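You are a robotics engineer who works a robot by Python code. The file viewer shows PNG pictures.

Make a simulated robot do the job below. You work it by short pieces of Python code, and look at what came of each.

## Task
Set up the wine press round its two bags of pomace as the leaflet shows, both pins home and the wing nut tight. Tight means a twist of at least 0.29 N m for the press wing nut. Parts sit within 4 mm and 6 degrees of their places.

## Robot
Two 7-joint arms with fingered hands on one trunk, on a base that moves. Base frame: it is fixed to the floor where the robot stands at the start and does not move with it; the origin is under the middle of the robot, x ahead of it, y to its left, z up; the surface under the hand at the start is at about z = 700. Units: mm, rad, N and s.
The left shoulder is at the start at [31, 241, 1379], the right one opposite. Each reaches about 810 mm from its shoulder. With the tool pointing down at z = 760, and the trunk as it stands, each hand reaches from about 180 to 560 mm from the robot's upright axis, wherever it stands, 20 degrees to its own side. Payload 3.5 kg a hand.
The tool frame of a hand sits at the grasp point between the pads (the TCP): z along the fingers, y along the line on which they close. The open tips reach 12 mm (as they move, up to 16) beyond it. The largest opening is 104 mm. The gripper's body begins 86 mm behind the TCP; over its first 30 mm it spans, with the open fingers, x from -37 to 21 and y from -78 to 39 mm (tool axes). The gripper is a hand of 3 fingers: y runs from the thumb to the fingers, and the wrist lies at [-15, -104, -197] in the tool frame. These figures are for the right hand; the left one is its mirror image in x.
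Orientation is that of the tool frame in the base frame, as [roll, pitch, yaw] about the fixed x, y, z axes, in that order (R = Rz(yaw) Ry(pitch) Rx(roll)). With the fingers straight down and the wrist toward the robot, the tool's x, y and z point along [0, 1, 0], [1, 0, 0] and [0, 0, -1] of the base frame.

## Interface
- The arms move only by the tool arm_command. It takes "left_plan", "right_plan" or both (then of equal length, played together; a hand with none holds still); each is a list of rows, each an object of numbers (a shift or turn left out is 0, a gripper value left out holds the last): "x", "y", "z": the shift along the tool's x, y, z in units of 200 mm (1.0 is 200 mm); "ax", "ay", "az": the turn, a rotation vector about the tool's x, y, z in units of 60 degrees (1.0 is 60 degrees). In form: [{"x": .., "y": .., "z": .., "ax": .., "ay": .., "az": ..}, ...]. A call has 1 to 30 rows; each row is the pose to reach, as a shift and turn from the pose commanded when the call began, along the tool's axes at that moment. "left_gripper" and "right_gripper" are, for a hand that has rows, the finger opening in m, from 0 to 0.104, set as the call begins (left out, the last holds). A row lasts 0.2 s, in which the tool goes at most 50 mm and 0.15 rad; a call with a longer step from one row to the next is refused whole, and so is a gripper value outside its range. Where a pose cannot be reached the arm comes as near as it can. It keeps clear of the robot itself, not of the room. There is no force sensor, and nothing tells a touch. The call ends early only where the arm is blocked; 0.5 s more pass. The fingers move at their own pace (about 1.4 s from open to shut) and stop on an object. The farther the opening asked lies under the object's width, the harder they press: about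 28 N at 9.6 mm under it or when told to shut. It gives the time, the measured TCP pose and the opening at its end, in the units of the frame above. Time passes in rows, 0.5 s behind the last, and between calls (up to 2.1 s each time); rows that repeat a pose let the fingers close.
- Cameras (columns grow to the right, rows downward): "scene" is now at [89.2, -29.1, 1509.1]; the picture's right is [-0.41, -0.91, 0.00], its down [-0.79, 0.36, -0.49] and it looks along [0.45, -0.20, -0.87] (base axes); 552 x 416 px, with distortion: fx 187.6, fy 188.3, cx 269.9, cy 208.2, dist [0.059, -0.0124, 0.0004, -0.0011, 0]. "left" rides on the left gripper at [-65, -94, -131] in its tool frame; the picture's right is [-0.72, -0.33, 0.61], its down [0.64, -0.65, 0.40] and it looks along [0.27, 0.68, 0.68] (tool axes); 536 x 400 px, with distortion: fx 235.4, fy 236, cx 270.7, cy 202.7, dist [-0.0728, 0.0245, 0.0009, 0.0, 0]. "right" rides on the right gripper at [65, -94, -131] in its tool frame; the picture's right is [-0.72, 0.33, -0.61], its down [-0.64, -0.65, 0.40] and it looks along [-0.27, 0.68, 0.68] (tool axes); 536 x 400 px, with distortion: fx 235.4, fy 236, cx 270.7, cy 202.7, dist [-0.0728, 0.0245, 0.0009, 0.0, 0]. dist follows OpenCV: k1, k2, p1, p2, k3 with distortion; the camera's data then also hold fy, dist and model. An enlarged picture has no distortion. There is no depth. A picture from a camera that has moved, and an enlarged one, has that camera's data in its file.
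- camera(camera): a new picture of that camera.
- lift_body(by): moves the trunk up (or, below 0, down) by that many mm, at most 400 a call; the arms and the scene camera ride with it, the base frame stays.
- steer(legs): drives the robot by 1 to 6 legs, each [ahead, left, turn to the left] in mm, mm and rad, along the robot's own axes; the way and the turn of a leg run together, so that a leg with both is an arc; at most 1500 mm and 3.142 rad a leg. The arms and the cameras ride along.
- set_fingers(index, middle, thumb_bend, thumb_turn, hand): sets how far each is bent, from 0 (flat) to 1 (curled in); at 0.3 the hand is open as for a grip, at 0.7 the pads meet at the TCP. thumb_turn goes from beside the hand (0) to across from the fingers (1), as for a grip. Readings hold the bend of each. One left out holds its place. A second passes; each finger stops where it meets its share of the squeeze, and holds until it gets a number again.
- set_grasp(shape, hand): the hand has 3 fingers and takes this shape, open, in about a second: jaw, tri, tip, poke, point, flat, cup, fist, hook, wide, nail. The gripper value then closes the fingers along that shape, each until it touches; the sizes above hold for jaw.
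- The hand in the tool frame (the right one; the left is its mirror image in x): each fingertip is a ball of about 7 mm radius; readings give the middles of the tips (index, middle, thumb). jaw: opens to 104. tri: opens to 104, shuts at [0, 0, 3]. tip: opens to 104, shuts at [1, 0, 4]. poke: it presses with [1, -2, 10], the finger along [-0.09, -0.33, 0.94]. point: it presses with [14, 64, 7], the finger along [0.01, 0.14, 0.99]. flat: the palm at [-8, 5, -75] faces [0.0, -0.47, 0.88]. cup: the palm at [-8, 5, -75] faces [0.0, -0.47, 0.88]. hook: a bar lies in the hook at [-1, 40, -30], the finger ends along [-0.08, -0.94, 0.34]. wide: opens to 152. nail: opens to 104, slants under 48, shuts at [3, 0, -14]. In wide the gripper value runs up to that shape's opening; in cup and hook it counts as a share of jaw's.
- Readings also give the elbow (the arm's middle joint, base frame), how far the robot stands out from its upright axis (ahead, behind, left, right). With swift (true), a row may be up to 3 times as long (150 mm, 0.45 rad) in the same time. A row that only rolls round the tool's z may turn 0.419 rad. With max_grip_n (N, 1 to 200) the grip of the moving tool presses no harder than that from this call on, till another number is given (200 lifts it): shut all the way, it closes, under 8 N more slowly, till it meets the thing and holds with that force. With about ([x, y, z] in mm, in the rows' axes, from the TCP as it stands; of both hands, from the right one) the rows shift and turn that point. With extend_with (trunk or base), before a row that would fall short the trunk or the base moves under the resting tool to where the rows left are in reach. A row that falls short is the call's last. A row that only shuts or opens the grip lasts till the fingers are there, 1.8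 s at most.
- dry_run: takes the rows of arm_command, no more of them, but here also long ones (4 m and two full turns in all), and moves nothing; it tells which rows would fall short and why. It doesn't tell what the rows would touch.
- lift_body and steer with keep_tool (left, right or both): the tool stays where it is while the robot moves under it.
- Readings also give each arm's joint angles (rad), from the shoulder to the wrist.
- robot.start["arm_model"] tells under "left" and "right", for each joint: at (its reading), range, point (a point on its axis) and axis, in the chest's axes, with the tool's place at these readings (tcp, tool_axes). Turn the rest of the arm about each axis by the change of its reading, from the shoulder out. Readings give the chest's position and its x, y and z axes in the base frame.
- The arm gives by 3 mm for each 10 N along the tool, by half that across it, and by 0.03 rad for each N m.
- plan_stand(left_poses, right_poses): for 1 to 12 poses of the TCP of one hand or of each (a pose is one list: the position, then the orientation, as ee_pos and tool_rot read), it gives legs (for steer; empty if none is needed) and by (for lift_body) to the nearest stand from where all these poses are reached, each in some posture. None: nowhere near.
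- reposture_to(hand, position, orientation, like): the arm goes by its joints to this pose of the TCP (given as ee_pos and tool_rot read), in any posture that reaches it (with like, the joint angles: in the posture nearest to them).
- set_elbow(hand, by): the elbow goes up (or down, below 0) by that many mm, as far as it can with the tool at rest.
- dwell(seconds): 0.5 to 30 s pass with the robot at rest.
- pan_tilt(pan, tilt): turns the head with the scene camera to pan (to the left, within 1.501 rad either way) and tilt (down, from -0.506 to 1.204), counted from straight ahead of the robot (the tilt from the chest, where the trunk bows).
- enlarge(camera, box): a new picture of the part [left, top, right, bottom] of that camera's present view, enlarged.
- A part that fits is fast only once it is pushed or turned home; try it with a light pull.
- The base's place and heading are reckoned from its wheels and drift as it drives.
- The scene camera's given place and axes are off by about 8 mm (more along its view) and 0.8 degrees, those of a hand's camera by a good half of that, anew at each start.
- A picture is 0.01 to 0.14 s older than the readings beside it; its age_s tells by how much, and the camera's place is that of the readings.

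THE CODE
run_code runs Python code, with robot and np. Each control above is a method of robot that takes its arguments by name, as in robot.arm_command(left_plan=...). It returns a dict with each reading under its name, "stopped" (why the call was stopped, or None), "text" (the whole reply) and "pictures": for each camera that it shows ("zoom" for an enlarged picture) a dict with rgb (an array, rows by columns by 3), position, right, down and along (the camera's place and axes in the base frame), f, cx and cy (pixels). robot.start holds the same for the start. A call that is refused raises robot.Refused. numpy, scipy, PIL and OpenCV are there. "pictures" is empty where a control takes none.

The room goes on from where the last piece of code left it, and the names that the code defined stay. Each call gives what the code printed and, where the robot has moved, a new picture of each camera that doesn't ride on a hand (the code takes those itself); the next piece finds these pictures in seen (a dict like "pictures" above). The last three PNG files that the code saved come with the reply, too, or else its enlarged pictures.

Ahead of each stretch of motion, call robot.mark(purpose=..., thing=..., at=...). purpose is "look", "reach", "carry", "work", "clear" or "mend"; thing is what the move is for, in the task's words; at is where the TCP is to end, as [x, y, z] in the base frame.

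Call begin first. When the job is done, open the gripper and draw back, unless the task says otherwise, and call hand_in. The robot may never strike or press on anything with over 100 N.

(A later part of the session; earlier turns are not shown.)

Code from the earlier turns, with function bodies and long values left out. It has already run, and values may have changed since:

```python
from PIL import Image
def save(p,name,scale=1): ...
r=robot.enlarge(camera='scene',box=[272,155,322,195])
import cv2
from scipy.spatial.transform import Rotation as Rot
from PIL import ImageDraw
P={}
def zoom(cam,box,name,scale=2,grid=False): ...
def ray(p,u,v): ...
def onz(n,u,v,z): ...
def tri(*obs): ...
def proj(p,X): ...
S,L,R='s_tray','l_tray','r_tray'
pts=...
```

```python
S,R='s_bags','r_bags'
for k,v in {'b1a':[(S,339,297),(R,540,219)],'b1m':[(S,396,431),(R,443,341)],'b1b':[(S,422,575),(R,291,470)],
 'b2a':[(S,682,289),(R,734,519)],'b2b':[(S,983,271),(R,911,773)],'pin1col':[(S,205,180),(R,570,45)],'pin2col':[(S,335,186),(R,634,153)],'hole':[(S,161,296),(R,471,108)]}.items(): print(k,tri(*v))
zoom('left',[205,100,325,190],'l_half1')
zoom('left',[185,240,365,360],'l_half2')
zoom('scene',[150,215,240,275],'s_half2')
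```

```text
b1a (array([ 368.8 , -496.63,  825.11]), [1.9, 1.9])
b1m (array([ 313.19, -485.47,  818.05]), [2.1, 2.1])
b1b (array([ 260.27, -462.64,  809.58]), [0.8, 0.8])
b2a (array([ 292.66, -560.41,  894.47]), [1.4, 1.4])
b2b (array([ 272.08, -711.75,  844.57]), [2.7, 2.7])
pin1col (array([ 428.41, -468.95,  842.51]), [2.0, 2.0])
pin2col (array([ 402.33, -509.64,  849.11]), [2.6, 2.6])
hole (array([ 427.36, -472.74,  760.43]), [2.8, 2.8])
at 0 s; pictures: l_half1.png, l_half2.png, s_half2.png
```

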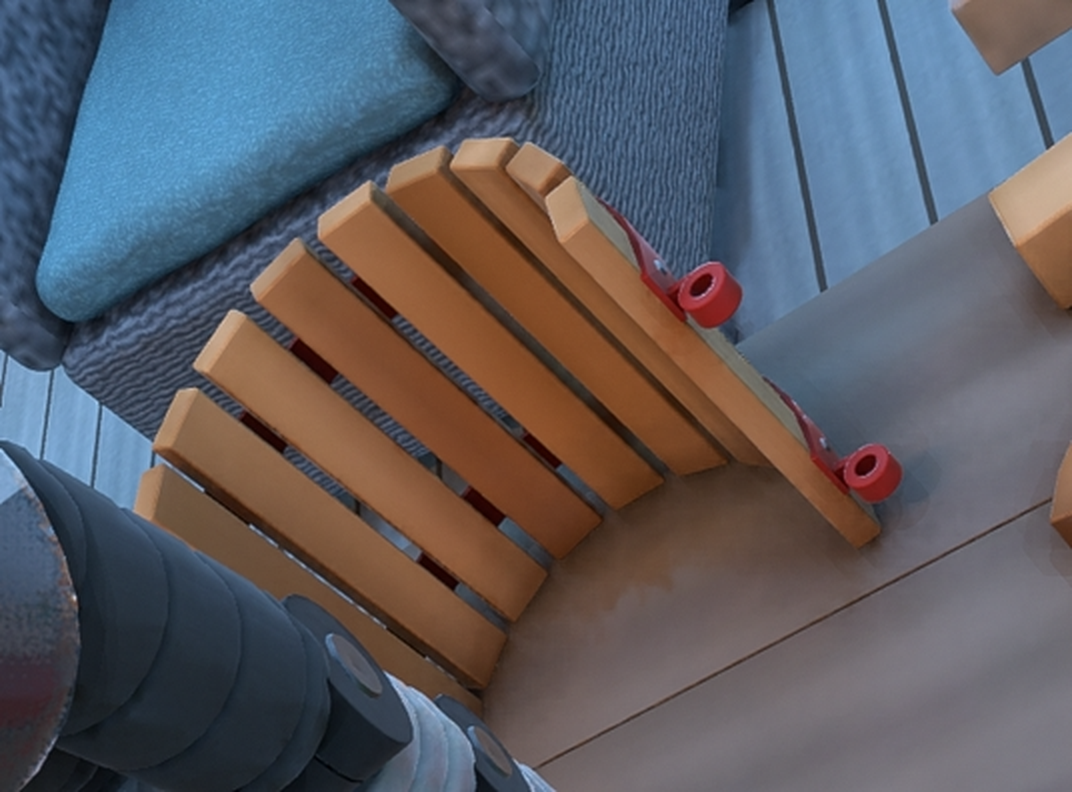

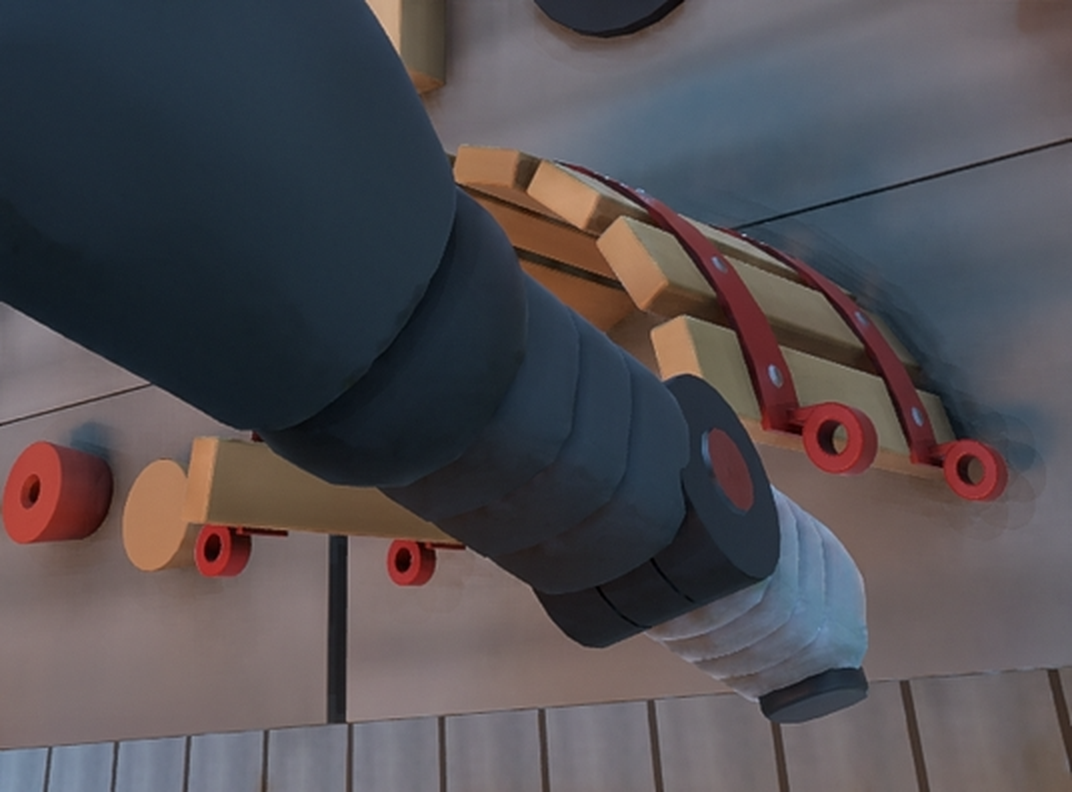

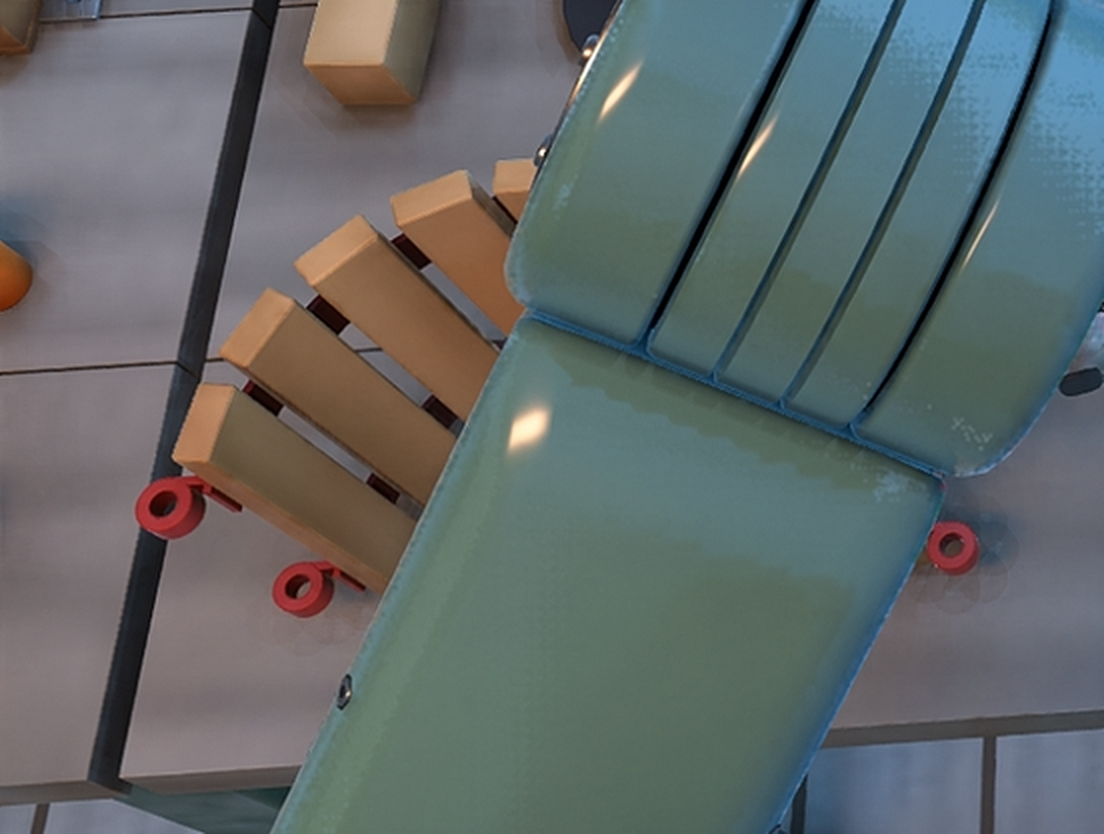

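```python
S,L='s_half1','l_half1'
for k,v in {'RU':[(S,775,368),(L,702,285)],'RL':[(S,829,533),(L,867,464)],'end top':[(S,696,264),(L,566,208)],'endbot':[(S,801,583),(L,868,542)],
 'mid top':[(S,466,125),(L,346,209)],'midbotR':[(S,618,438),(L,663,481)],'midbotL':[(S,564,442),(L,618,510)]}.items(): print('h1',k,tri(*v))
S,L='s_half2','l_half2'
for k,v in {'LU':[(S,164,505),(L,213,549)],'LL':[(S,297,586),(L,402,562)],'RL':[(S,953,547),(L,970,469)],'endtop':[(S,203,423),(L,201,478)]}.items(): print('h2',k,tri(*v))
print(onz('s_half1',145,379,826),onz('s_half1',250,546,735))
for z in (700,702):
  print(onz('s_bags',210,443,z),onz('s_bags',290,720,z),onz('s_bags',529,413,z),onz('r_bags',127,465,z))
for z in (815,820,825,830):
  print(z)
  for n,ps in (('s_bags',[(339,297),(396,431),(422,575),(682,289),(983,271)]),('r_bags',[(540,219),(443,341),(291,470),(734,519),(911,773),(817,659)])):
    print([onz(n,*q,z)[:2].round(1).tolist() for q in ps])
```

```text
h1 RU (array([747.21, -70.75, 820.75]), [0.5, 0.5])
h1 RL (array([748.17, -70.48, 729.37]), [1.0, 1.0])
h1 end top (array([766.35, -57.68, 857.64]), [0.7, 0.7])
h1 endbot (array([752.97, -54.25, 700.79]), [1.9, 1.9])
h1 mid top (array([859.61,  -3.22, 858.89]), [1.0, 1.0])
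h1 midbotR (array([851.07,  -9.94, 701.28]), [1.5, 1.5])
h1 midbotL (array([858.66,  10.15, 700.24]), [1.6, 1.6])
h2 LU (array([423.36, 233.95, 840.25]), [1.4, 1.4])
h2 LL (array([422.04, 233.13, 754.2 ]), [1.6, 1.6])
h2 RL (array([354.59,  39.57, 739.13]), [0.8, 0.8])
h2 endtop (array([432.26, 211.6 , 862.13]), [1.2, 1.2])
[825.1  125.45 826.  ] [825.61 125.75 735.  ]
[ 377.37 -483.93  700.  ] [ 253.98 -442.02  700.  ] [ 332.38 -621.44  700.  ] [ 256.87 -443.54  700.  ]
[ 376.66 -482.81  702.  ] [ 253.58 -441.    702.  ] [ 331.78 -619.97  702.  ] [ 256.59 -443.09  702.  ]
815
[[371.3, -501.8], [312.0, -486.4], [258.1, -459.3], [319.2, -627.2], [277.3, -741.4]]
[[376.3, -503.0], [316.5, -487.7], [260.0, -460.6], [324.3, -632.8], [283.0, -749.6], [298.6, -689.1]]
820
[[369.2, -498.4], [310.4, -483.1], [256.9, -456.2], [317.5, -622.9], [275.9, -736.3]]
[[373.5, -500.6], [314.7, -485.5], [259.0, -458.8], [322.3, -628.3], [281.6, -743.3], [297.0, -683.8]]
825
[[367.2, -495.0], [308.8, -479.8], [255.7, -453.1], [315.8, -618.6], [274.5, -731.1]]
[[370.7, -498.2], [312.8, -483.3], [258.0, -457.0], [320.3, -623.9], [280.2, -737.1], [295.4, -678.5]]
830
[[365.2, -491.6], [307.2, -476.5], [254.5, -450.0], [314.2, -614.3], [273.2, -726.0]]
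[[367.9, -495.7], [310.9, -481.1], [257.0, -455.3], [318.3, -619.4], [278.9, -730.8], [293.8, -673.1]]
at 0 s; pictures: none, as the robot has not moved
```

```python
C0=np.array([408.,-258.7]); a0=np.radians(-19.4)
def down(yaw_deg):  # tool y (thumb->fingers) points along heading yaw
    return [np.pi,0,np.radians(yaw_deg+90)]
def ps(**k):
    try:
        r=robot.plan_stand(**k); print(r['text'])
    except Exception as e: print('ERR',e)
ps(left_poses=[[860,-3,845]+down(-20)])
ps(left_poses=[[860,-3,845]+down(-20),[490,-288,905]+down(-20),[490,-288,1050]+down(-20)])
ps(right_poses=[[860,-3,845]+down(-20),[490,-288,905]+down(-20),[490,-288,1050]+down(-20)])
ps(right_poses=[[297,-684,800]+down(-20),[450,-274,860]+down(-20)])
ps(right_poses=[[297,-684,800]+down(-20),[310,-485,800]+down(-110),[450,-274,860]+down(-20)])
print(onz('s_half2',120,778,700),onz('s_half2',1100,712,700),onz('s_half1',0,384,700),onz('s_half1',1100,329,700), onz('s_bags',1098,607,700))
zoom('left',[380,280,536,400],'l_base')
zoom('scene',[0,130,200,330],'s_left')
zoom('right',[120,300,260,400],'r_board2')
```

```text
legs: [[150.0, -75.0, 0.0], [0.0, 0.0, -0.262]]
by: -300.0
legs: [[150.0, -75.0, 0.0], [0.0, 0.0, -0.262]]
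by: -300.0
legs: [[75.0, 75.0, 0.0], [0.0, 0.0, 0.524]]
by: -400.0
legs: []
by: -300.0
legs: [[0.0, -75.0, 0.0]]
by: -100.0
[407.73 317.09 700.  ] [295.82  15.88 700.  ] [981.98 207.52 700.  ] [ 828.9  -205.29  700.  ] [ 157.25 -781.63  700.  ]
at 0 s; pictures: scene, l_base.png, s_left.png, r_board2.png
```

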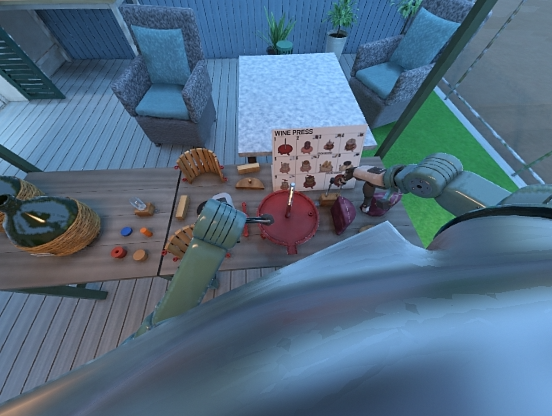

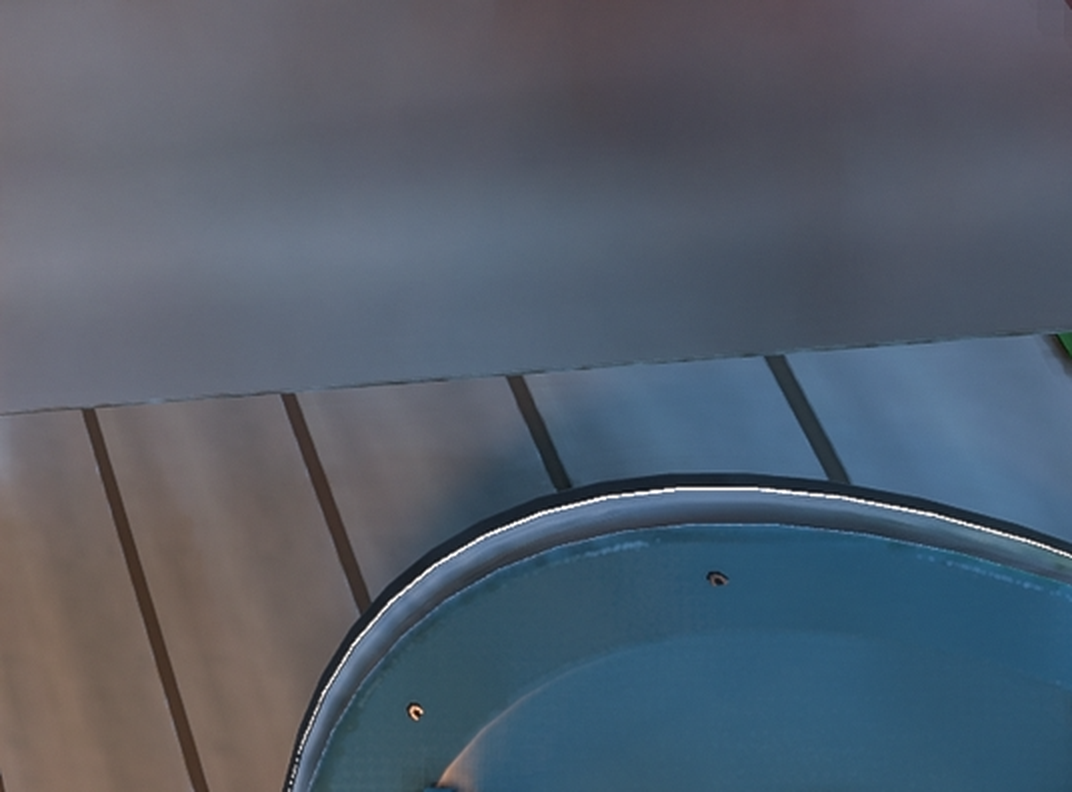

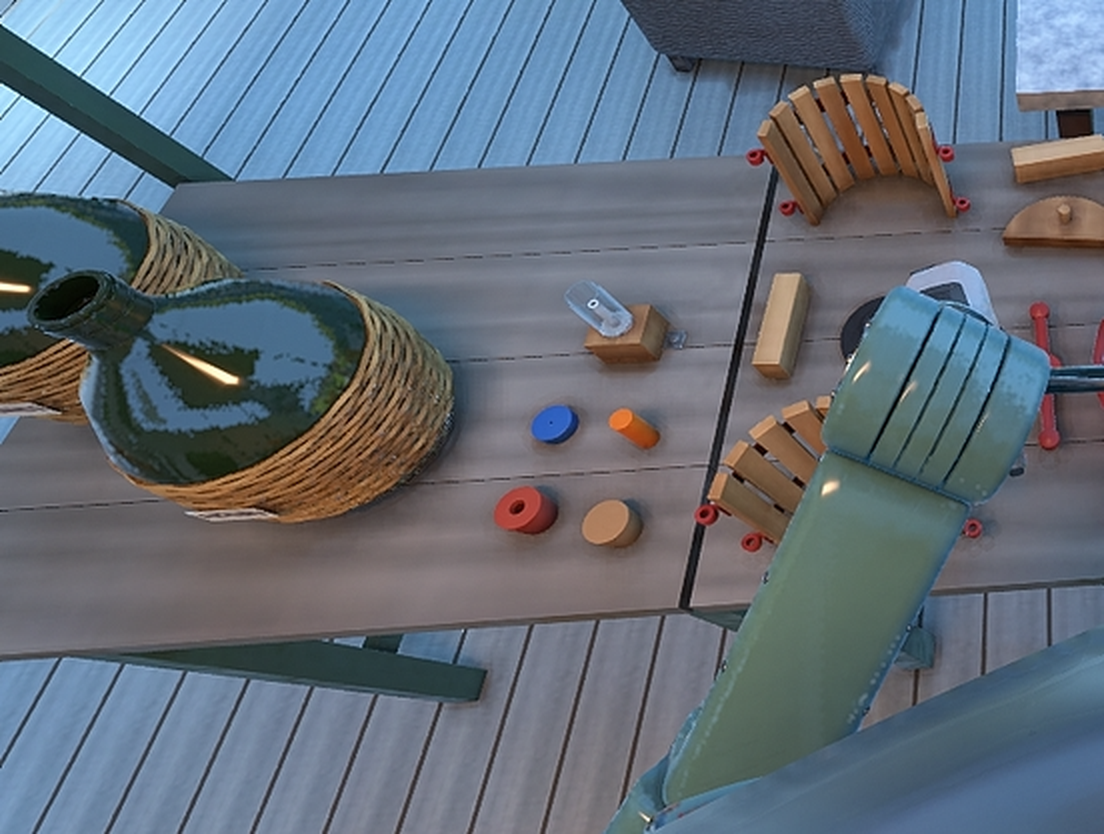

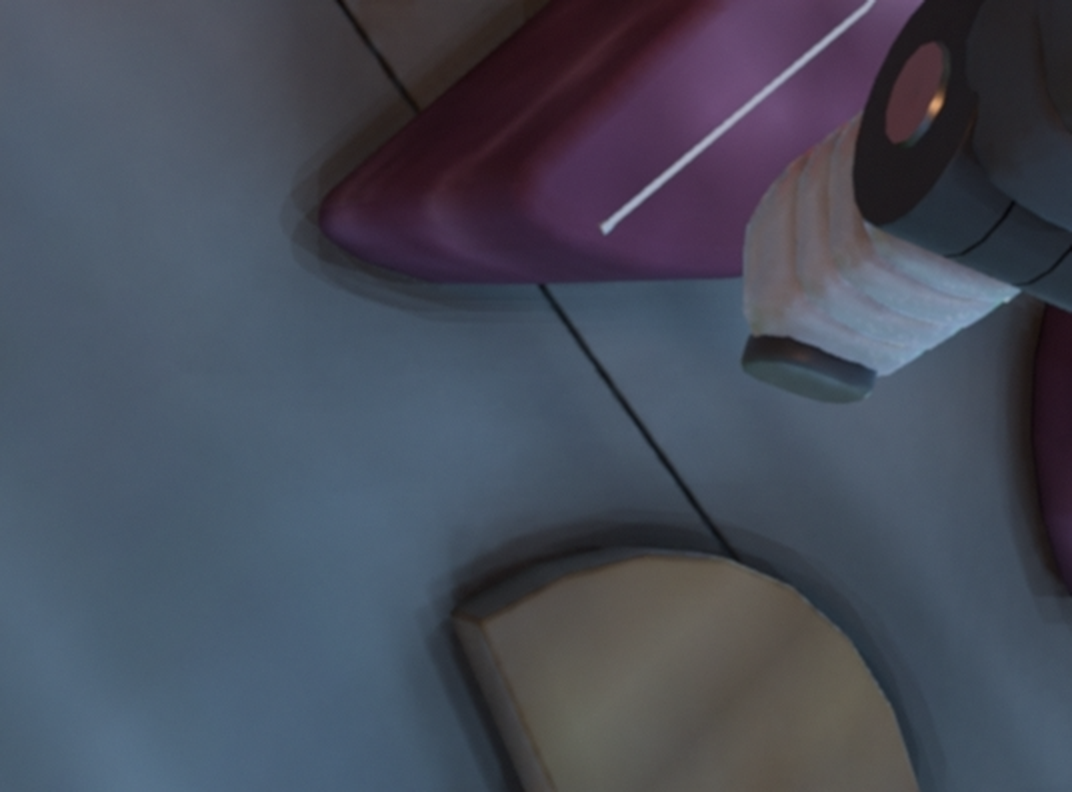

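```python
for z in (150,250,350):
    print(z,[onz('l_base',*q,z)[:2].round().tolist() for q in [(290,780),(370,605),(560,490),(740,475),(1070,550)]])
print('leg',onz('s_left',930,668,0),onz('s_left',934,630,0),onz('s_left',480,700,0),onz('s_left',487,670,0))
print('board2',[onz('r_board2',*q,z).round(1) for q,z in [((482,622),718),((552,790),718),((645,557),718),((800,597),718),((915,785),718),((452,612),702)]])
AM=robot.start['arm_model']
def fk(hand,q,full=False):
    m=AM[hand]; Rm=np.eye(3); t=np.zeros(3); pts=[]; axs=[]
    for i in range(7):
        a=np.array(m['axis'][i]); a=a/np.linalg.norm(a); p=np.array(m['point'][i])
        pts.append(Rm@p+t); axs.append(Rm@a)
        Ri=Rot.from_rotvec(a*(q[i]-m['at'][i])).as_matrix()
        t=Rm@(p-Ri@p)+t; Rm=Rm@Ri
    T=np.array(m['tool_axes']).T
    U,_,Vt=np.linalg.svd(T); T=U@Vt
    if full: return Rm@np.array(m['tcp'])+t, Rm@T, np.array(pts), np.array(axs)
    return Rm@np.array(m['tcp'])+t, Rm@T
for h in ('left','right'):
    p,Rm,pts_,ax=fk(h,np.zeros(7),True); print(h,p,'\n',Rm,'\n',pts_,'\n',ax)
r=robot.dry_run(right_plan=[dict(x=0.0,y=0.0,z=0.2)]); print(r['text']); print(r.keys())
```

```text
150 [[181.0, 156.0], [224.0, 76.0], [231.0, -29.0], [210.0, -95.0], [150.0, -172.0]]
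250 [[188.0, 132.0], [226.0, 60.0], [233.0, -35.0], [214.0, -94.0], [160.0, -164.0]]
350 [[195.0, 108.0], [229.0, 43.0], [235.0, -41.0], [218.0, -94.0], [170.0, -155.0]]
leg [407.91 250.65   0.  ] [465.68 226.27   0.  ] [673.43 966.74   0.  ] [719.79 954.02   0.  ]
board2 [array([ 211.1, -511.5,  718. ]), array([ 193.8, -540.8,  718. ]), array([ 232.5, -538.1,  718. ]), array([ 239.6, -576.5,  718. ]), array([ 220.7, -620.8,  718. ]), array([ 210.9, -510.9,  702. ])]
left [ -15.51  225.38 -800.35] 
 [[-0.   0.8 -0.6]
 [ 1.  -0.  -0. ]
 [-0.  -0.6 -0.8]] 
 [[  20.    173.5     0.  ]
 [  20.    240.5     0.  ]
 [  19.95  240.48  -90.5 ]
 [  48.63  240.54 -301.56]
 [  19.83  240.53 -390.68]
 [  19.82  240.52 -579.95]
 [  19.8   240.5  -634.94]] 
 [[ 0. -1.  0.]
 [ 1.  0. -0.]
 [ 0.  0.  1.]
 [-0. -1.  0.]
 [ 0.  0.  1.]
 [ 0. -1.  0.]
 [ 0.  0.  1.]]
right [ -15.3  -225.44 -800.5 ] 
 [[ 0.   0.8 -0.6]
 [ 1.  -0.  -0. ]
 [-0.  -0.6 -0.8]] 
 [[  20.   -173.5     0.  ]
 [  20.   -240.5     0.  ]
 [  20.   -240.53  -90.5 ]
 [  48.69 -240.56 -301.64]
 [  20.   -240.52 -390.72]
 [  20.03 -240.57 -580.01]
 [  20.03 -240.57 -635.14]] 
 [[ 0. -1.  0.]
 [-1.  0.  0.]
 [-0. -0. -1.]
 [-0. -1.  0.]
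 [ 0.  0. -1.]
 [-0. -1.  0.]
 [-0.  0. -1.]]
every row is in reach
right fingertips at the last pose, as now bent (base frame): [[346.0, -403.0, 964.0], [347.0, -420.0, 963.0], [229.0, -409.0, 965.0]]
dict_keys(['stopped', 'text', 'every row is in reach', 'right fingertips at the last pose, as now bent (base frame)', 'pictures'])
at 0 s; pictures: scene
```

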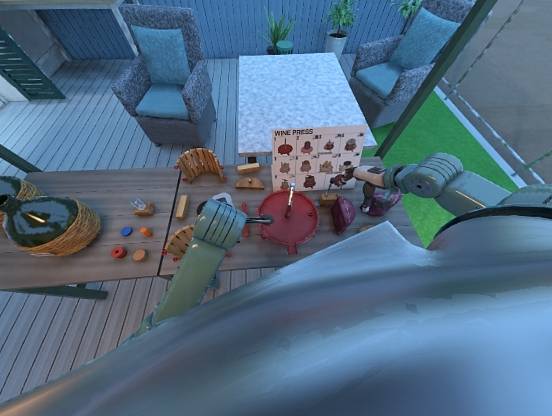

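```python
from scipy.optimize import least_squares, minimize
from scipy.ndimage import map_coordinates, gaussian_filter
CAL={c:np.zeros(6) for c in ('scene','left','right')}   # rotvec(rad), trans(mm) in camera axes
STAND={0:np.zeros(3)}; cur={'stand':0,'view':0}
VN={}
OBS=[]   # dict(pt,cam,view,stand,pos,R,xy,sig)
PT={}
def Rz(a): return Rot.from_rotvec([0,0,a]).as_matrix()
def nomR(p):
    M=np.array([p['right'],p['down'],p['along']],float).T
    U,_,Vt=np.linalg.svd(M); return U@Vt
def corr(pos,Rn,cal,st,vn=None):
    if vn is not None: cal=cal+vn
    Rc=Rn@Rot.from_rotvec(cal[:3]).as_matrix(); pc=pos+Rn@cal[3:]
    Z=Rz(st[2]); return Z@pc+np.array([st[0],st[1],0]),Z@Rc
def campose(p):
    return corr(np.array(p['position'],float),nomR(p),CAL[p['cam']],STAND[p['stand']],VN.get((p['cam'],p['view'])))
def norm_xy(p,u,v):
    s=p.get('scale',1); u=(u+0.5)/s-0.5; v=(v+0.5)/s-0.5
    if p.get('dist') is not None:
        K=np.array([[p['f'],0,p['cx']],[0,p.get('fy',p['f']),p['cy']],[0,0,1.]])
        return cv2.undistortPoints(np.array([[[u,v]]],float),K,np.array(p['dist'],float))[0,0]
    return np.array([(u-p['cx'])/p['f'],(v-p['cy'])/p.get('fy',p['f'])])
def ray(p,u,v):
    if isinstance(p,str): p=P[p]
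    o,Rc=campose(p); x,y=norm_xy(p,u,v); d=Rc@np.array([x,y,1]); return o,d/np.linalg.norm(d)
def proj(p,X,scale=None):
    if isinstance(p,str): p=P[p]
    o,Rc=campose(p); Y=(np.atleast_2d(X)-o)@Rc; x=Y[:,0]/Y[:,2]; y=Y[:,1]/Y[:,2]
    if p.get('dist') is not None:
        k1,k2,p1,p2,k3=p['dist']; r2=x*x+y*y; f=1+k1*r2+k2*r2**2+k3*r2**3
        x,y=x*f+2*p1*x*y+p2*(r2+2*x*x), y*f+p1*(r2+2*y*y)+2*p2*x*y
    s=p.get('scale',1) if scale is None else scale
    return np.stack([(x*p['f']+p['cx']+0.5)*s-0.5,(y*p.get('fy',p['f'])+p['cy']+0.5)*s-0.5],1)
for p in P.values(): p['stand']=0;p['view']=0
def tag(p,cam,scale): p['cam']=cam;p['scale']=scale;p['stand']=cur['stand'];p['view']=cur['view']; return p
def toim(p):
    im=Image.fromarray(p['rgb']); s=p['scale']; return im.resize((im.width*s,im.height*s),Image.LANCZOS)
FULL={}
def full(cam,name=None):
    p=tag(robot.camera(camera=cam)['pictures'][cam],cam,2); FULL[cam]=p
    if name: P[name]=p; toim(p).save(name+'.png')
    return p
def getfull(cam):
    p=FULL.get(cam)
    return p if (p is not None and p['view']==cur['view']) else full(cam)
def zoom(cam,box,name=None,scale=2):
    p=tag(robot.enlarge(camera=cam,box=[float(b) for b in box])['pictures']['zoom'],cam,scale)
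    if name: P[name]=p; toim(p).save(name+'.png')
    return p
def zoomat(cam,X,size=None,name=None):
    """size: width in mm at the point (None: sharpest)"""
    f=getfull(cam); o,Rc=campose(f); Y=(np.array(X,float)-o)@Rc
    if Y[2]<20 or abs(Y[0]/Y[2])>1.7 or abs(Y[1]/Y[2])>1.3: return None
    u,v=proj(f,X,1)[0]; H,W=f['rgb'].shape[:2]
    if not(2<u<W-2 and 2<v<H-2): return None
    w=W/6.5 if size is None else min(W,size*f['f']/Y[2]); h=w*H/W
    l=np.clip(u-w/2,0,W-w); t=np.clip(v-h/2,0,H-h)
    return zoom(cam,[l,t,l+w,t+h],name)
def circ(X,r,n=72,axis=None):
    a=np.linspace(0,2*np.pi,n,endpoint=False); c=np.stack([np.cos(a),np.sin(a),0*a],1)
    if axis is not None: c=c@axis.T
    return np.array(X)+r*c
def fitcirc(p,X,radii,search=5.,fitr=False):
    """image shift (px, scale 1) that best puts the horizontal circles on edges"""
    img=p['rgb'].astype(float); img=np.sqrt(img+4)
    gx=np.stack([gaussian_filter(img[...,c],1.0,order=(0,1)) for c in range(3)],-1); gy=np.stack([gaussian_filter(img[...,c],1.0,order=(1,0)) for c in range(3)],-1)
    c0=proj(p,X,1)[0]
    def curve(rs):
        U=[];N=[]
        for r in rs:
            u=proj(p,circ(X,r,60),1); t=np.roll(u,-1,0)-np.roll(u,1,0); n=np.stack([t[:,1],-t[:,0]],1); n/=np.linalg.norm(n,axis=1)[:,None]; U.append(u);N.append(n)
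        return np.vstack(U),np.vstack(N)
    def score(U,N,D):
        Q=U[None]+D[:,None]; co=[Q[...,1].ravel(),Q[...,0].ravel()]; s=0
        for c in range(3):
            g=map_coordinates(gx[...,c],co,order=1).reshape(Q.shape[:2])*N[:,0]+map_coordinates(gy[...,c],co,order=1).reshape(Q.shape[:2])*N[:,1]; s=s+g*g
        return (s**0.25).mean(1)
    U,N=curve(radii); o,Rc=campose(p); pxmm=p['f']/((np.array(X)-o)@Rc[:,2])
    m=search*pxmm; g=np.arange(-m,m+.01,max(0.75,m/25)); D=np.stack(np.meshgrid(g,g),-1).reshape(-1,2)
    d=D[np.argmax(score(U,N,D))]
    if fitr:
        f=lambda x:-score(*curve(x[2:]/pxmm),x[None,:2])[0]
        x0=np.r_[d,np.array(radii)*pxmm]; res=minimize(f,x0,method='Nelder-Mead',options=dict(initial_simplex=np.vstack([x0,x0+np.eye(len(x0))]),xatol=.02,fatol=1e-4)); d=res.x[:2]; radii=res.x[2:]/pxmm; U,N=curve(radii)
    else:
        res=minimize(lambda x:-score(U,N,x[None])[0],d,method='Nelder-Mead',options=dict(initial_simplex=np.vstack([d,d+np.eye(2)*.7]),xatol=.02,fatol=1e-4)); d=res.x
    c=c0+d; half=max(np.abs(U-c0).max()*1.7,18)
    im=Image.fromarray(p['rgb']).transform((270,270),Image.EXTENT,(c[0]+.5-half,c[1]+.5-half,c[0]+.5+half,c[1]+.5+half),Image.BICUBIC)
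    dr=ImageDraw.Draw(im)
    for q in ((U+d-c)/half*135+135)[::2]: dr.ellipse([q[0]-1,q[1]-1,q[0]+1,q[1]+1],fill=(0,255,0))
    s=p['scale']; return (c+0.5)*s-0.5,np.array(radii),-res.fun,im,d/pxmm
def montage(ims,name,nc=4):
    if not ims: return
    w,h=ims[0].size; nr=(len(ims)+nc-1)//nc; M=Image.new('RGB',(w*min(nc,len(ims)),h*nr))
    for i,im in enumerate(ims): M.paste(im,((i%nc)*w,(i//nc)*h))
    M.save(name+'.png')
def addobs(pt,p,u,v,sig=0.0006):
    if isinstance(p,str): p=P[p]
    global OBS
    OBS=[o for o in OBS if not(o['pt']==pt and o['cam']==p['cam'] and o['view']==p['view'])]
    OBS.append(dict(pt=pt,cam=p['cam'],view=p['view'],stand=p['stand'],pos=np.array(p['position'],float),R=nomR(p),xy=norm_xy(p,u,v),sig=sig))
RAD={}
CAND={}
def measure(lst,name='m',search=5.,fitr=False):
    ims=[]
    for cam,pt in lst:
        p=zoomat(cam,PT[pt])
        if p is None: print(cam,pt,'out of view'); continue
        c,rr,sc,im,d=fitcirc(p,PT[pt],RAD[pt],search,fitr); ImageDraw.Draw(im).text((3,3),f'{len(ims)} {cam} {pt}',fill=(255,255,0)); 
        print(len(ims),cam,pt,'shift mm',d.round(1),'r',rr.round(2),'score',round(sc,2)); CAND[len(ims)]=(pt,p,c); ims.append(im)
    for k in list(CAND):
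        if k>=len(ims): del CAND[k]
    montage(ims,name)
def accept(skip=()):
    for k,(pt,p,c) in CAND.items():
        if k not in skip: addobs(pt,p,*c)
PT.update(top=np.array([407.4,-258.5,993.5]),sockR=np.array([374.9,-357.1,767]),sockL=np.array([443.8,-161,768.]),nut=np.array([490.1,-82.4,731.8]),knob1=np.array([680.5,-179.7,737.4]),
 h1RU=np.array([747.2,-70.7,820.7]),h1RL=np.array([748.2,-70.5,729.4]),h2LU=np.array([423.4,234,840.]),h2LL=np.array([422,233.1,754.]),h2RL=np.array([354.6,39.6,739.]))
RAD.update(top=[6.5],sockR=[4.6,9.5],sockL=[4.6,9.5],nut=[10.5,20],knob1=[7.],**{k:[4.8,9.5] for k in ['h1RU','h1RL','h1LU','h1LL','h2LU','h2LL','h2RL','h2RU']})
measure([('scene','top'),('left','top'),('right','top'),('scene','sockR'),('right','sockR'),('left','sockL'),('right','sockL'),('left','nut'),('right','nut'),('scene','knob1'),('left','knob1'),
 ('scene','h1RU'),('left','h1RU'),('scene','h1RL'),('left','h1RL'),('scene','h2LU'),('left','h2LU'),('scene','h2LL'),('left','h2LL'),('scene','h2RL'),('left','h2RL')],search=3.5,fitr=True)
```

```text
0 scene top shift mm [-1.3 -1.2] r [5.97] score 1.54
1 left top shift mm [1.8 0. ] r [5.93] score 1.53
2 right top shift mm [ 1.6 -0.2] r [5.89] score 0.91
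3 scene sockR shift mm [0.  0.9] r [4.66 8.82] score 1.57
4 right sockR shift mm [ 1.4 -0.4] r [4.66 8.96] score 1.16
5 left sockL shift mm [0.2 0.7] r [4.73 8.98] score 1.32
6 right sockL shift mm [ 1.5 -0.7] r [4.62 9.02] score 1.18
7 left nut shift mm [-0.5  0.9] r [ 9.52 19.87] score 1.22
8 right nut shift mm [1.6 0.7] r [ 9.34 19.66] score 1.12
9 scene knob1 shift mm [ 0.1 -0.8] r [6.56] score 1.08
10 left knob1 shift mm [-0.2  1.7] r [6.84] score 0.9
11 scene h1RU shift mm [ 0.7 -0.8] r [3.66 7.87] score 1.47
12 left h1RU shift mm [-0.4  0.3] r [3.76 8.07] score 1.49
13 scene h1RL shift mm [ 0.6 -0.5] r [3.72 7.79] score 1.41
14 left h1RL shift mm [-1.1  1.3] r [3.77 8.09] score 1.44
15 scene h2LU shift mm [ 1.3 -1.2] r [5.85 9.61] score 1.05
16 left h2LU shift mm [0.3 0.8] r [3.8  7.94] score 1.25
17 scene h2LL shift mm [ 1.7 -1.2] r [5.72 9.45] score 1.04
18 left h2LL shift mm [1.2 0.6] r [3.81 7.8 ] score 1.35
19 scene h2RL shift mm [-1.3 -1.4] r [3.93 7.95] score 1.14
20 left h2RL shift mm [2.1 0.9] r [5.01 9.17] score 0.62
at 0 s; pictures: m.png
```

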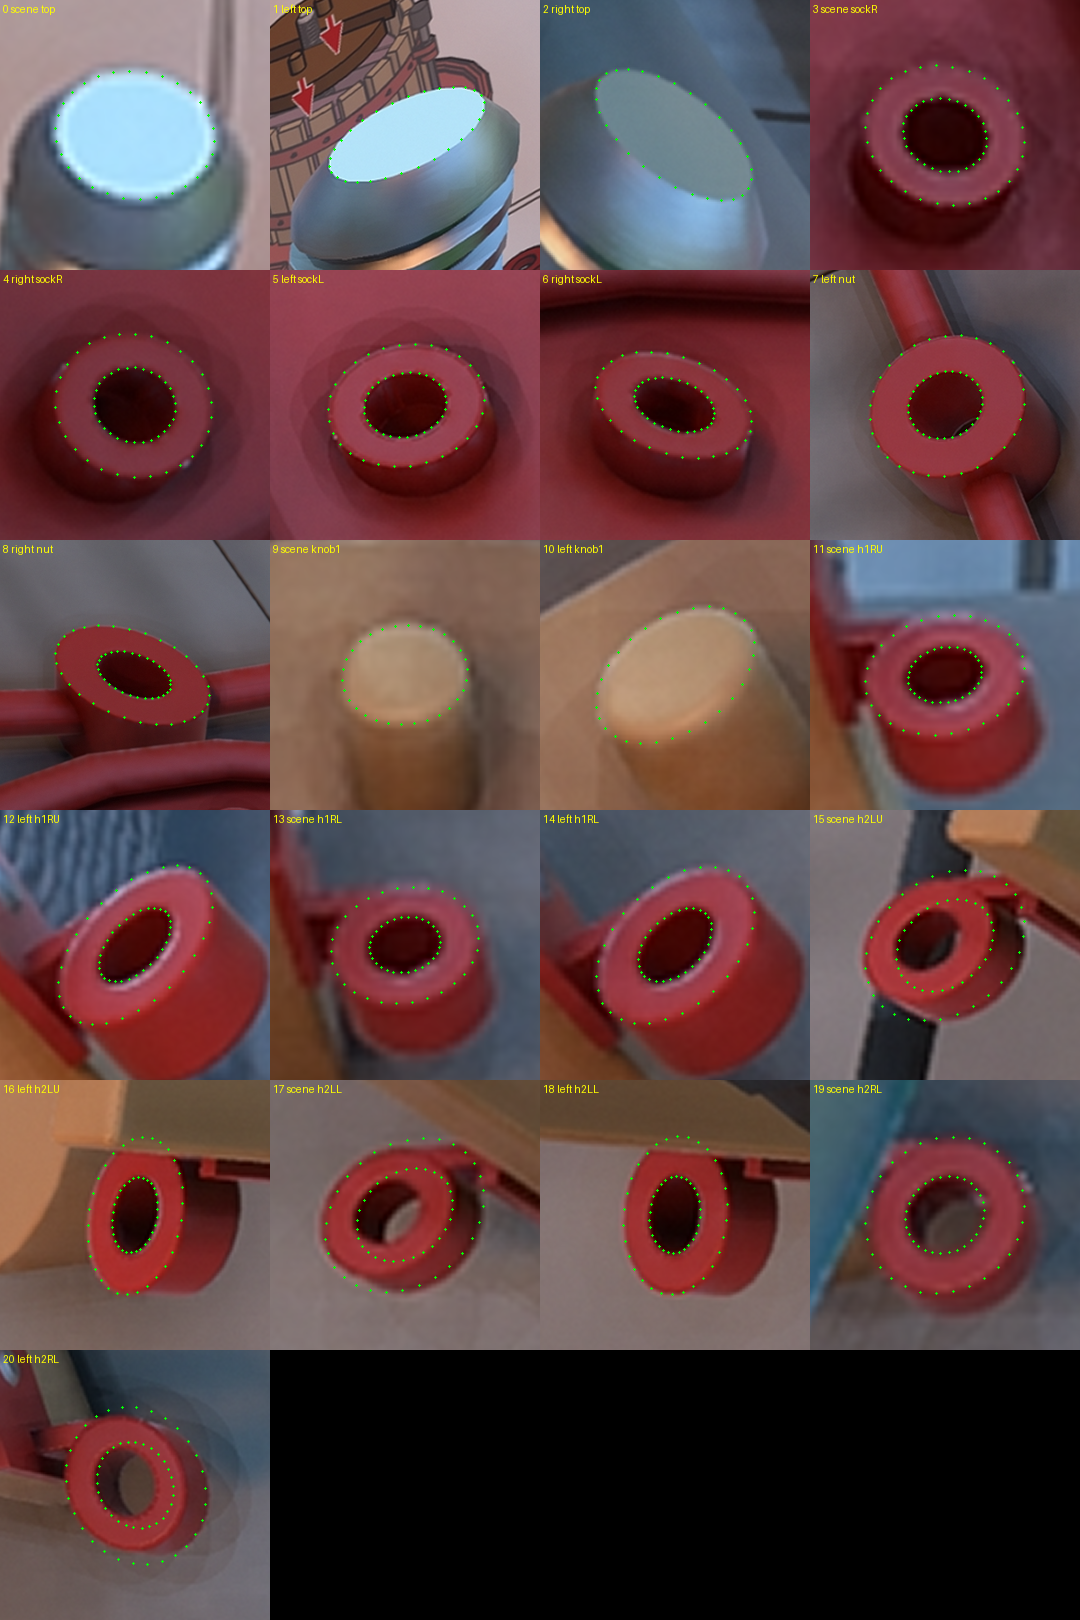

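```python
RAD.update(top=[5.95],sockR=[4.67,8.95],sockL=[4.67,8.95],nut=[9.45,19.8],knob1=[6.7],**{k:[3.8,7.9] for k in ['h1RU','h1RL','h1LU','h1LL','h2LU','h2LL','h2RL','h2RU']})
accept(skip=(15,17,20))
PT['h1LU']=onz('s_half1',145,379,821);PT['h1LL']=onz('s_half1',250,546,730);PT['h2RU']=onz('l_half2',833,437,829)
PT['plate']=onz('l_tray',331,609,725); RAD['plate']=[10,17]
measure([('scene','h2LU'),('scene','h2LL'),('left','h2RL'),('scene','h1LU'),('scene','h1LL'),('left','h2RU'),('right','h1RU'),('right','h1RL'),('right','knob1')],search=3.5); accept(skip=(6,7,8)); C1=dict(CAND)
measure([('left','plate'),('right','plate')],name='m2',search=8,fitr=True)
```

```text
0 scene h2LU shift mm [-0.9 -1.8] r [3.8 7.9] score 1.39
1 scene h2LL shift mm [-0.6 -1.7] r [3.8 7.9] score 1.27
2 left h2RL shift mm [0.6 0.5] r [3.8 7.9] score 0.98
3 scene h1LU shift mm [-0.2 -0.5] r [3.8 7.9] score 1.51
4 scene h1LL shift mm [ 0.1 -0.1] r [3.8 7.9] score 1.41
5 left h2RU shift mm [-0.2 -0. ] r [3.8 7.9] score 1.02
6 right h1RU shift mm [-1.5 -3.2] r [3.8 7.9] score 1.11
7 right h1RL shift mm [-1.6 -3.2] r [3.8 7.9] score 1.13
8 right knob1 shift mm [ 0.6 -1.5] r [6.7] score 0.79
0 left plate shift mm [-0.5  2.7] r [10.15 17.22] score 0.74
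1 right plate shift mm [-3.4 -0.7] r [10.02 17.12] score 0.69
at 0 s; pictures: m.png, m2.png
```

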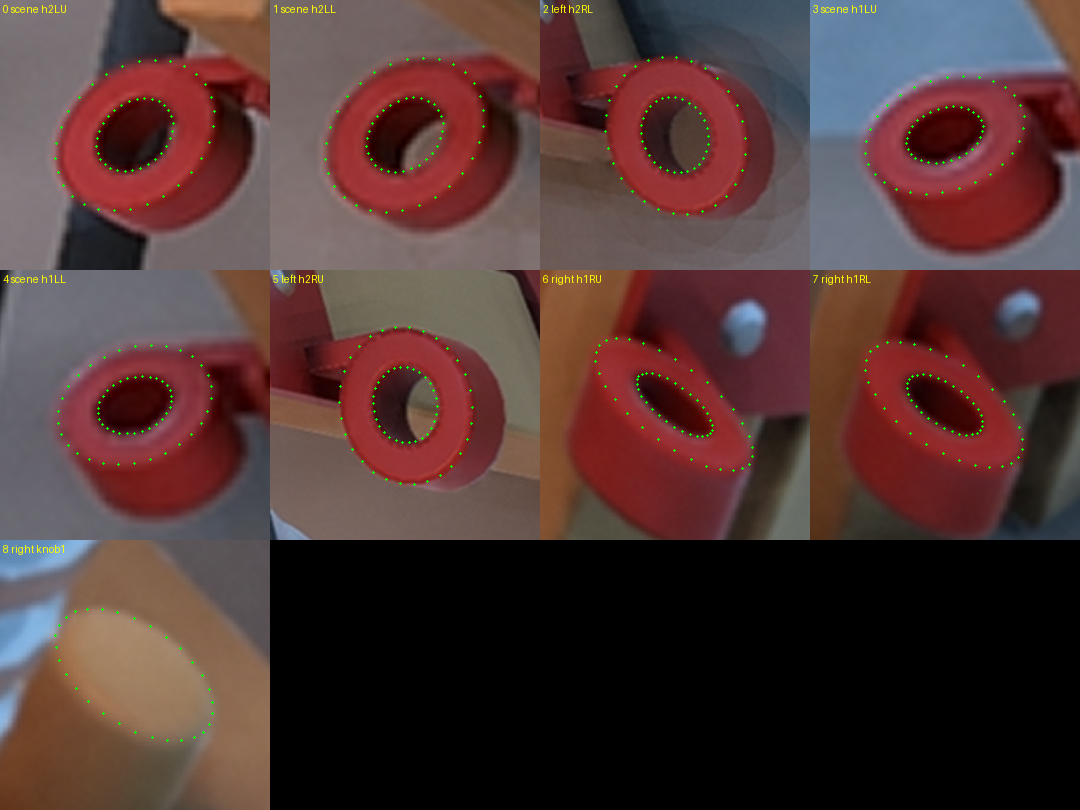

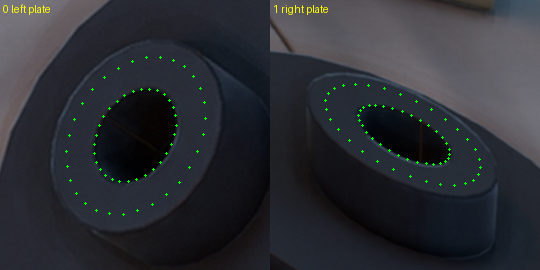

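```python
RAD['plate']=[10.1,20.5]
accept()
for k,(pt,p,c) in C1.items(): addobs(pt,p,*c)
# manual picks
for k,v in pts.items():
    if k in('ballfar','ballnear','pinhole','bolt','spout','boardL','boardR'):
        PT[k]=tri(*v)[0]
        for n,u,w in v: addobs(k,n,u,w,sig=0.002)
for k,v in {'b1a':[('s_bags',339,297),('r_bags',540,219)],'b1m':[('s_bags',396,431),('r_bags',443,341)],'b1b':[('s_bags',422,575),('r_bags',291,470)],
 'b2b':[('s_bags',983,271),('r_bags',911,773)],'pin1col':[('s_bags',205,180),('r_bags',570,45)],'pin2col':[('s_bags',335,186),('r_bags',634,153)]}.items():
    PT[k]=tri(*v)[0]
    for n,u,w in v: addobs(k,n,u,w,sig=0.002)
CONS=[]
def vert(a,b,s=0.15): CONS.append(((a,b),lambda A,B,s=s:(A-B)[:2]/s))
def level(a,b,s=0.2): CONS.append(((a,b),lambda A,B,s=s:(A-B)[2:]/s))
for h in ('h1R','h1L','h2R','h2L'): vert(h+'U',h+'L')
level('sockR','sockL'); CONS.append((('top','sockR','sockL'),lambda T,A,B:(T-(A+B)/2)[:2]/0.15))
for h in ('h1','h2'):
    level(h+'RU',h+'LU');level(h+'RL',h+'LL')
    CONS.append(((h+'RU',h+'LU','sockR','sockL'),lambda A,B,C,D:np.array([np.linalg.norm(A-B)-np.linalg.norm(C-D)])/0.2))
level('ballfar','ballnear',1.);level('boardL','boardR',1.);level('b1a','b1b',1.);level('pin1col','pin2col',1.);level('b1a','b2b',1.);vert('pin1col','pinhole',1.5)
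from scipy.sparse import lil_matrix
def ba(verbose=True):
    cnt={}
    for o in OBS: cnt[o['pt']]=cnt.get(o['pt'],0)+1
    names=list(cnt); cams=['scene','left','right']; sts=[s for s in STAND if s!=0]; views=sorted({(o['cam'],o['view']) for o in OBS})
    ix={};n=0
    for k,m in [(('c',c),6) for c in cams]+[(('s',s),3) for s in sts]+[(('v',v),6) for v in views]+[(('p',k),3) for k in names]: ix[k]=slice(n,n+m);n+=m
    x0=np.zeros(n)
    for c in cams: x0[ix['c',c]]=CAL[c]
    for s in sts: x0[ix['s',s]]=STAND[s]
    for v in views: x0[ix['v',v]]=VN.get(v,np.zeros(6))
    for k in names: x0[ix['p',k]]=PT[k]
    cons=[(a,f) for a,f in CONS if all(k in cnt for k in a)]
    sg={'scene':np.r_[[np.radians(.6)]*3,5,5,8],'left':np.r_[[np.radians(.35)]*3,3,3,4],'right':np.r_[[np.radians(.35)]*3,3,3,4]}
    sv=np.r_[[0.0012]*3,.4,.4,.4]
    grp={}
    for i,o in enumerate(OBS): grp.setdefault((o['cam'],o['view']),[]).append(i)
    XY=np.array([o['xy'] for o in OBS]); SG=np.array([o['sig'] for o in OBS])[:,None]; PI=np.array([ix['p',o['pt']].start for o in OBS])[:,None]+np.arange(3)
    def res(x):
        E=np.zeros((len(OBS),2))
        for v,I in grp.items():
            o=OBS[I[0]]; st=x[ix['s',o['stand']]] if o['stand'] else np.zeros(3)
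            pc,Rc=corr(o['pos'],o['R'],x[ix['c',v[0]]],st,x[ix['v',v]]); Y=(x[PI[I]]-pc)@Rc; E[I]=(Y[:,:2]/Y[:,2:]-XY[I])/SG[I]
        r=[E.ravel()]
        for c in cams: r.append(x[ix['c',c]]/sg[c])
        for s in sts: r.append(x[ix['s',s]]/[30,30,.05])
        for v in views: r.append(x[ix['v',v]]/sv)
        for k in names: r.append((x[ix['p',k]]-x0[ix['p',k]])/300)
        for a,f in cons: r.append(f(*[x[ix['p',k]] for k in a]))
        return np.concatenate(r)
    sol=least_squares(res,x0,x_scale='jac',loss='soft_l1',f_scale=2.5,max_nfev=30); x=sol.x
    cov=np.linalg.pinv(sol.jac.T@sol.jac); sd=np.sqrt(np.diag(cov))
    for c in cams: CAL[c]=x[ix['c',c]]
    for s in sts: STAND[s]=x[ix['s',s]]
    for v in views: VN[v]=x[ix['v',v]]
    for k in names: PT[k]=x[ix['p',k]]
    E=sol.fun[:2*len(OBS)].reshape(-1,2); e=np.linalg.norm(E,axis=1)
    print('rms',np.sqrt((E**2).mean()).round(2),'cost',round(sol.cost,1),'worst',[(OBS[i]['pt'],OBS[i]['cam'],OBS[i]['view'],e[i].round(1)) for i in np.argsort(-e)[:4] if e[i]>2])
    if verbose:
        for c in cams: print(c,np.degrees(CAL[c][:3]),CAL[c][3:],'sd',np.degrees(sd[ix['c',c]][:3]),sd[ix['c',c]][3:])
        for s in sts: print('stand',s,STAND[s][:2],np.degrees(STAND[s][2]).round(2))
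        for k in (names if verbose is True else verbose): print(k,PT[k],sd[ix['p',k]])
ba()
print(np.linalg.norm(PT['sockL']-PT['sockR']))
```

```text
rms 0.67 cost 34.3 worst [('h1LU', 'scene', 0, np.float64(3.0)), ('h2RL', 'scene', 0, np.float64(2.0))]
scene [ 0.06  0.1  -0.37] [ 3.68 -0.87  9.49] sd [0.13 0.16 0.23] [2.84 2.36 5.59]
left [ 0.49  0.69 -0.49] [-2.92  1.3   0.58] sd [0.19 0.15 0.19] [2.48 2.21 2.83]
right [ 0.22 -0.1   0.17] [0.76 1.24 0.06] sd [0.19 0.13 0.18] [2.3  2.63 2.83]
top [ 406.85 -260.4   996.1 ] [3.65 2.39 3.53]
sockR [ 372.34 -357.21  775.86] [3.39 3.04 6.14]
sockL [ 441.19 -163.69  775.85] [4.02 2.43 6.14]
nut [486.59 -86.6  739.74] [4.58 2.97 6.68]
knob1 [ 669.73 -182.21  749.92] [6.94 2.95 6.69]
h1RU [731.25 -75.47 833.57] [7.78 3.62 5.67]
h1RL [731.23 -75.52 745.83] [7.78 3.62 6.81]
h2LU [420.37 222.41 843.76] [4.16 6.29 5.27]
h2LL [420.37 222.33 756.35] [4.16 6.3  6.36]
h2RL [350.53  29.48 756.41] [3.26 3.88 6.37]
plate [608.83  55.62 739.32] [6.27 4.68 6.93]
h1LU [808.31 115.19 833.68] [8.84 5.61 5.67]
h1LL [808.32 115.24 745.86] [8.84 5.61 6.81]
h2RU [350.4   29.38 843.67] [3.25 3.88 5.28]
ballfar [ 559.41 -108.33  733.59] [5.57 3.03 6.87]
ballnear [412.42 -65.54 733.33] [3.81 3.1  6.84]
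boardL [ 675.45 -105.31  730.19] [7.23 3.38 7.12]
boardR [ 611.51 -235.52  729.92] [6.37 2.88 7.12]
pinhole [ 425.06 -470.65  769.21] [4.86 4.67 7.73]
bolt [ 434.5  -440.97  713.05] [5.53 4.49 9.7 ]
spout [ 241.04 -221.14  772.82] [2.51 2.33 6.66]
b1a [ 369.05 -496.24  828.11] [4.33 5.11 6.96]
b1m [ 310.92 -480.53  830.33] [4.24 5.68 9.49]
b1b [ 257.72 -455.63  828.09] [2.95 4.38 6.97]
b2b [ 279.52 -731.02  828.09] [3.79 9.22 7.  ]
pin1col [ 426.38 -468.49  847.37] [4.83 4.59 6.3 ]
pin2col [ 405.46 -512.51  847.42] [4.67 5.28 6.33]
205.39960343979135
at 0 s; pictures: none, as the robot has not moved
```

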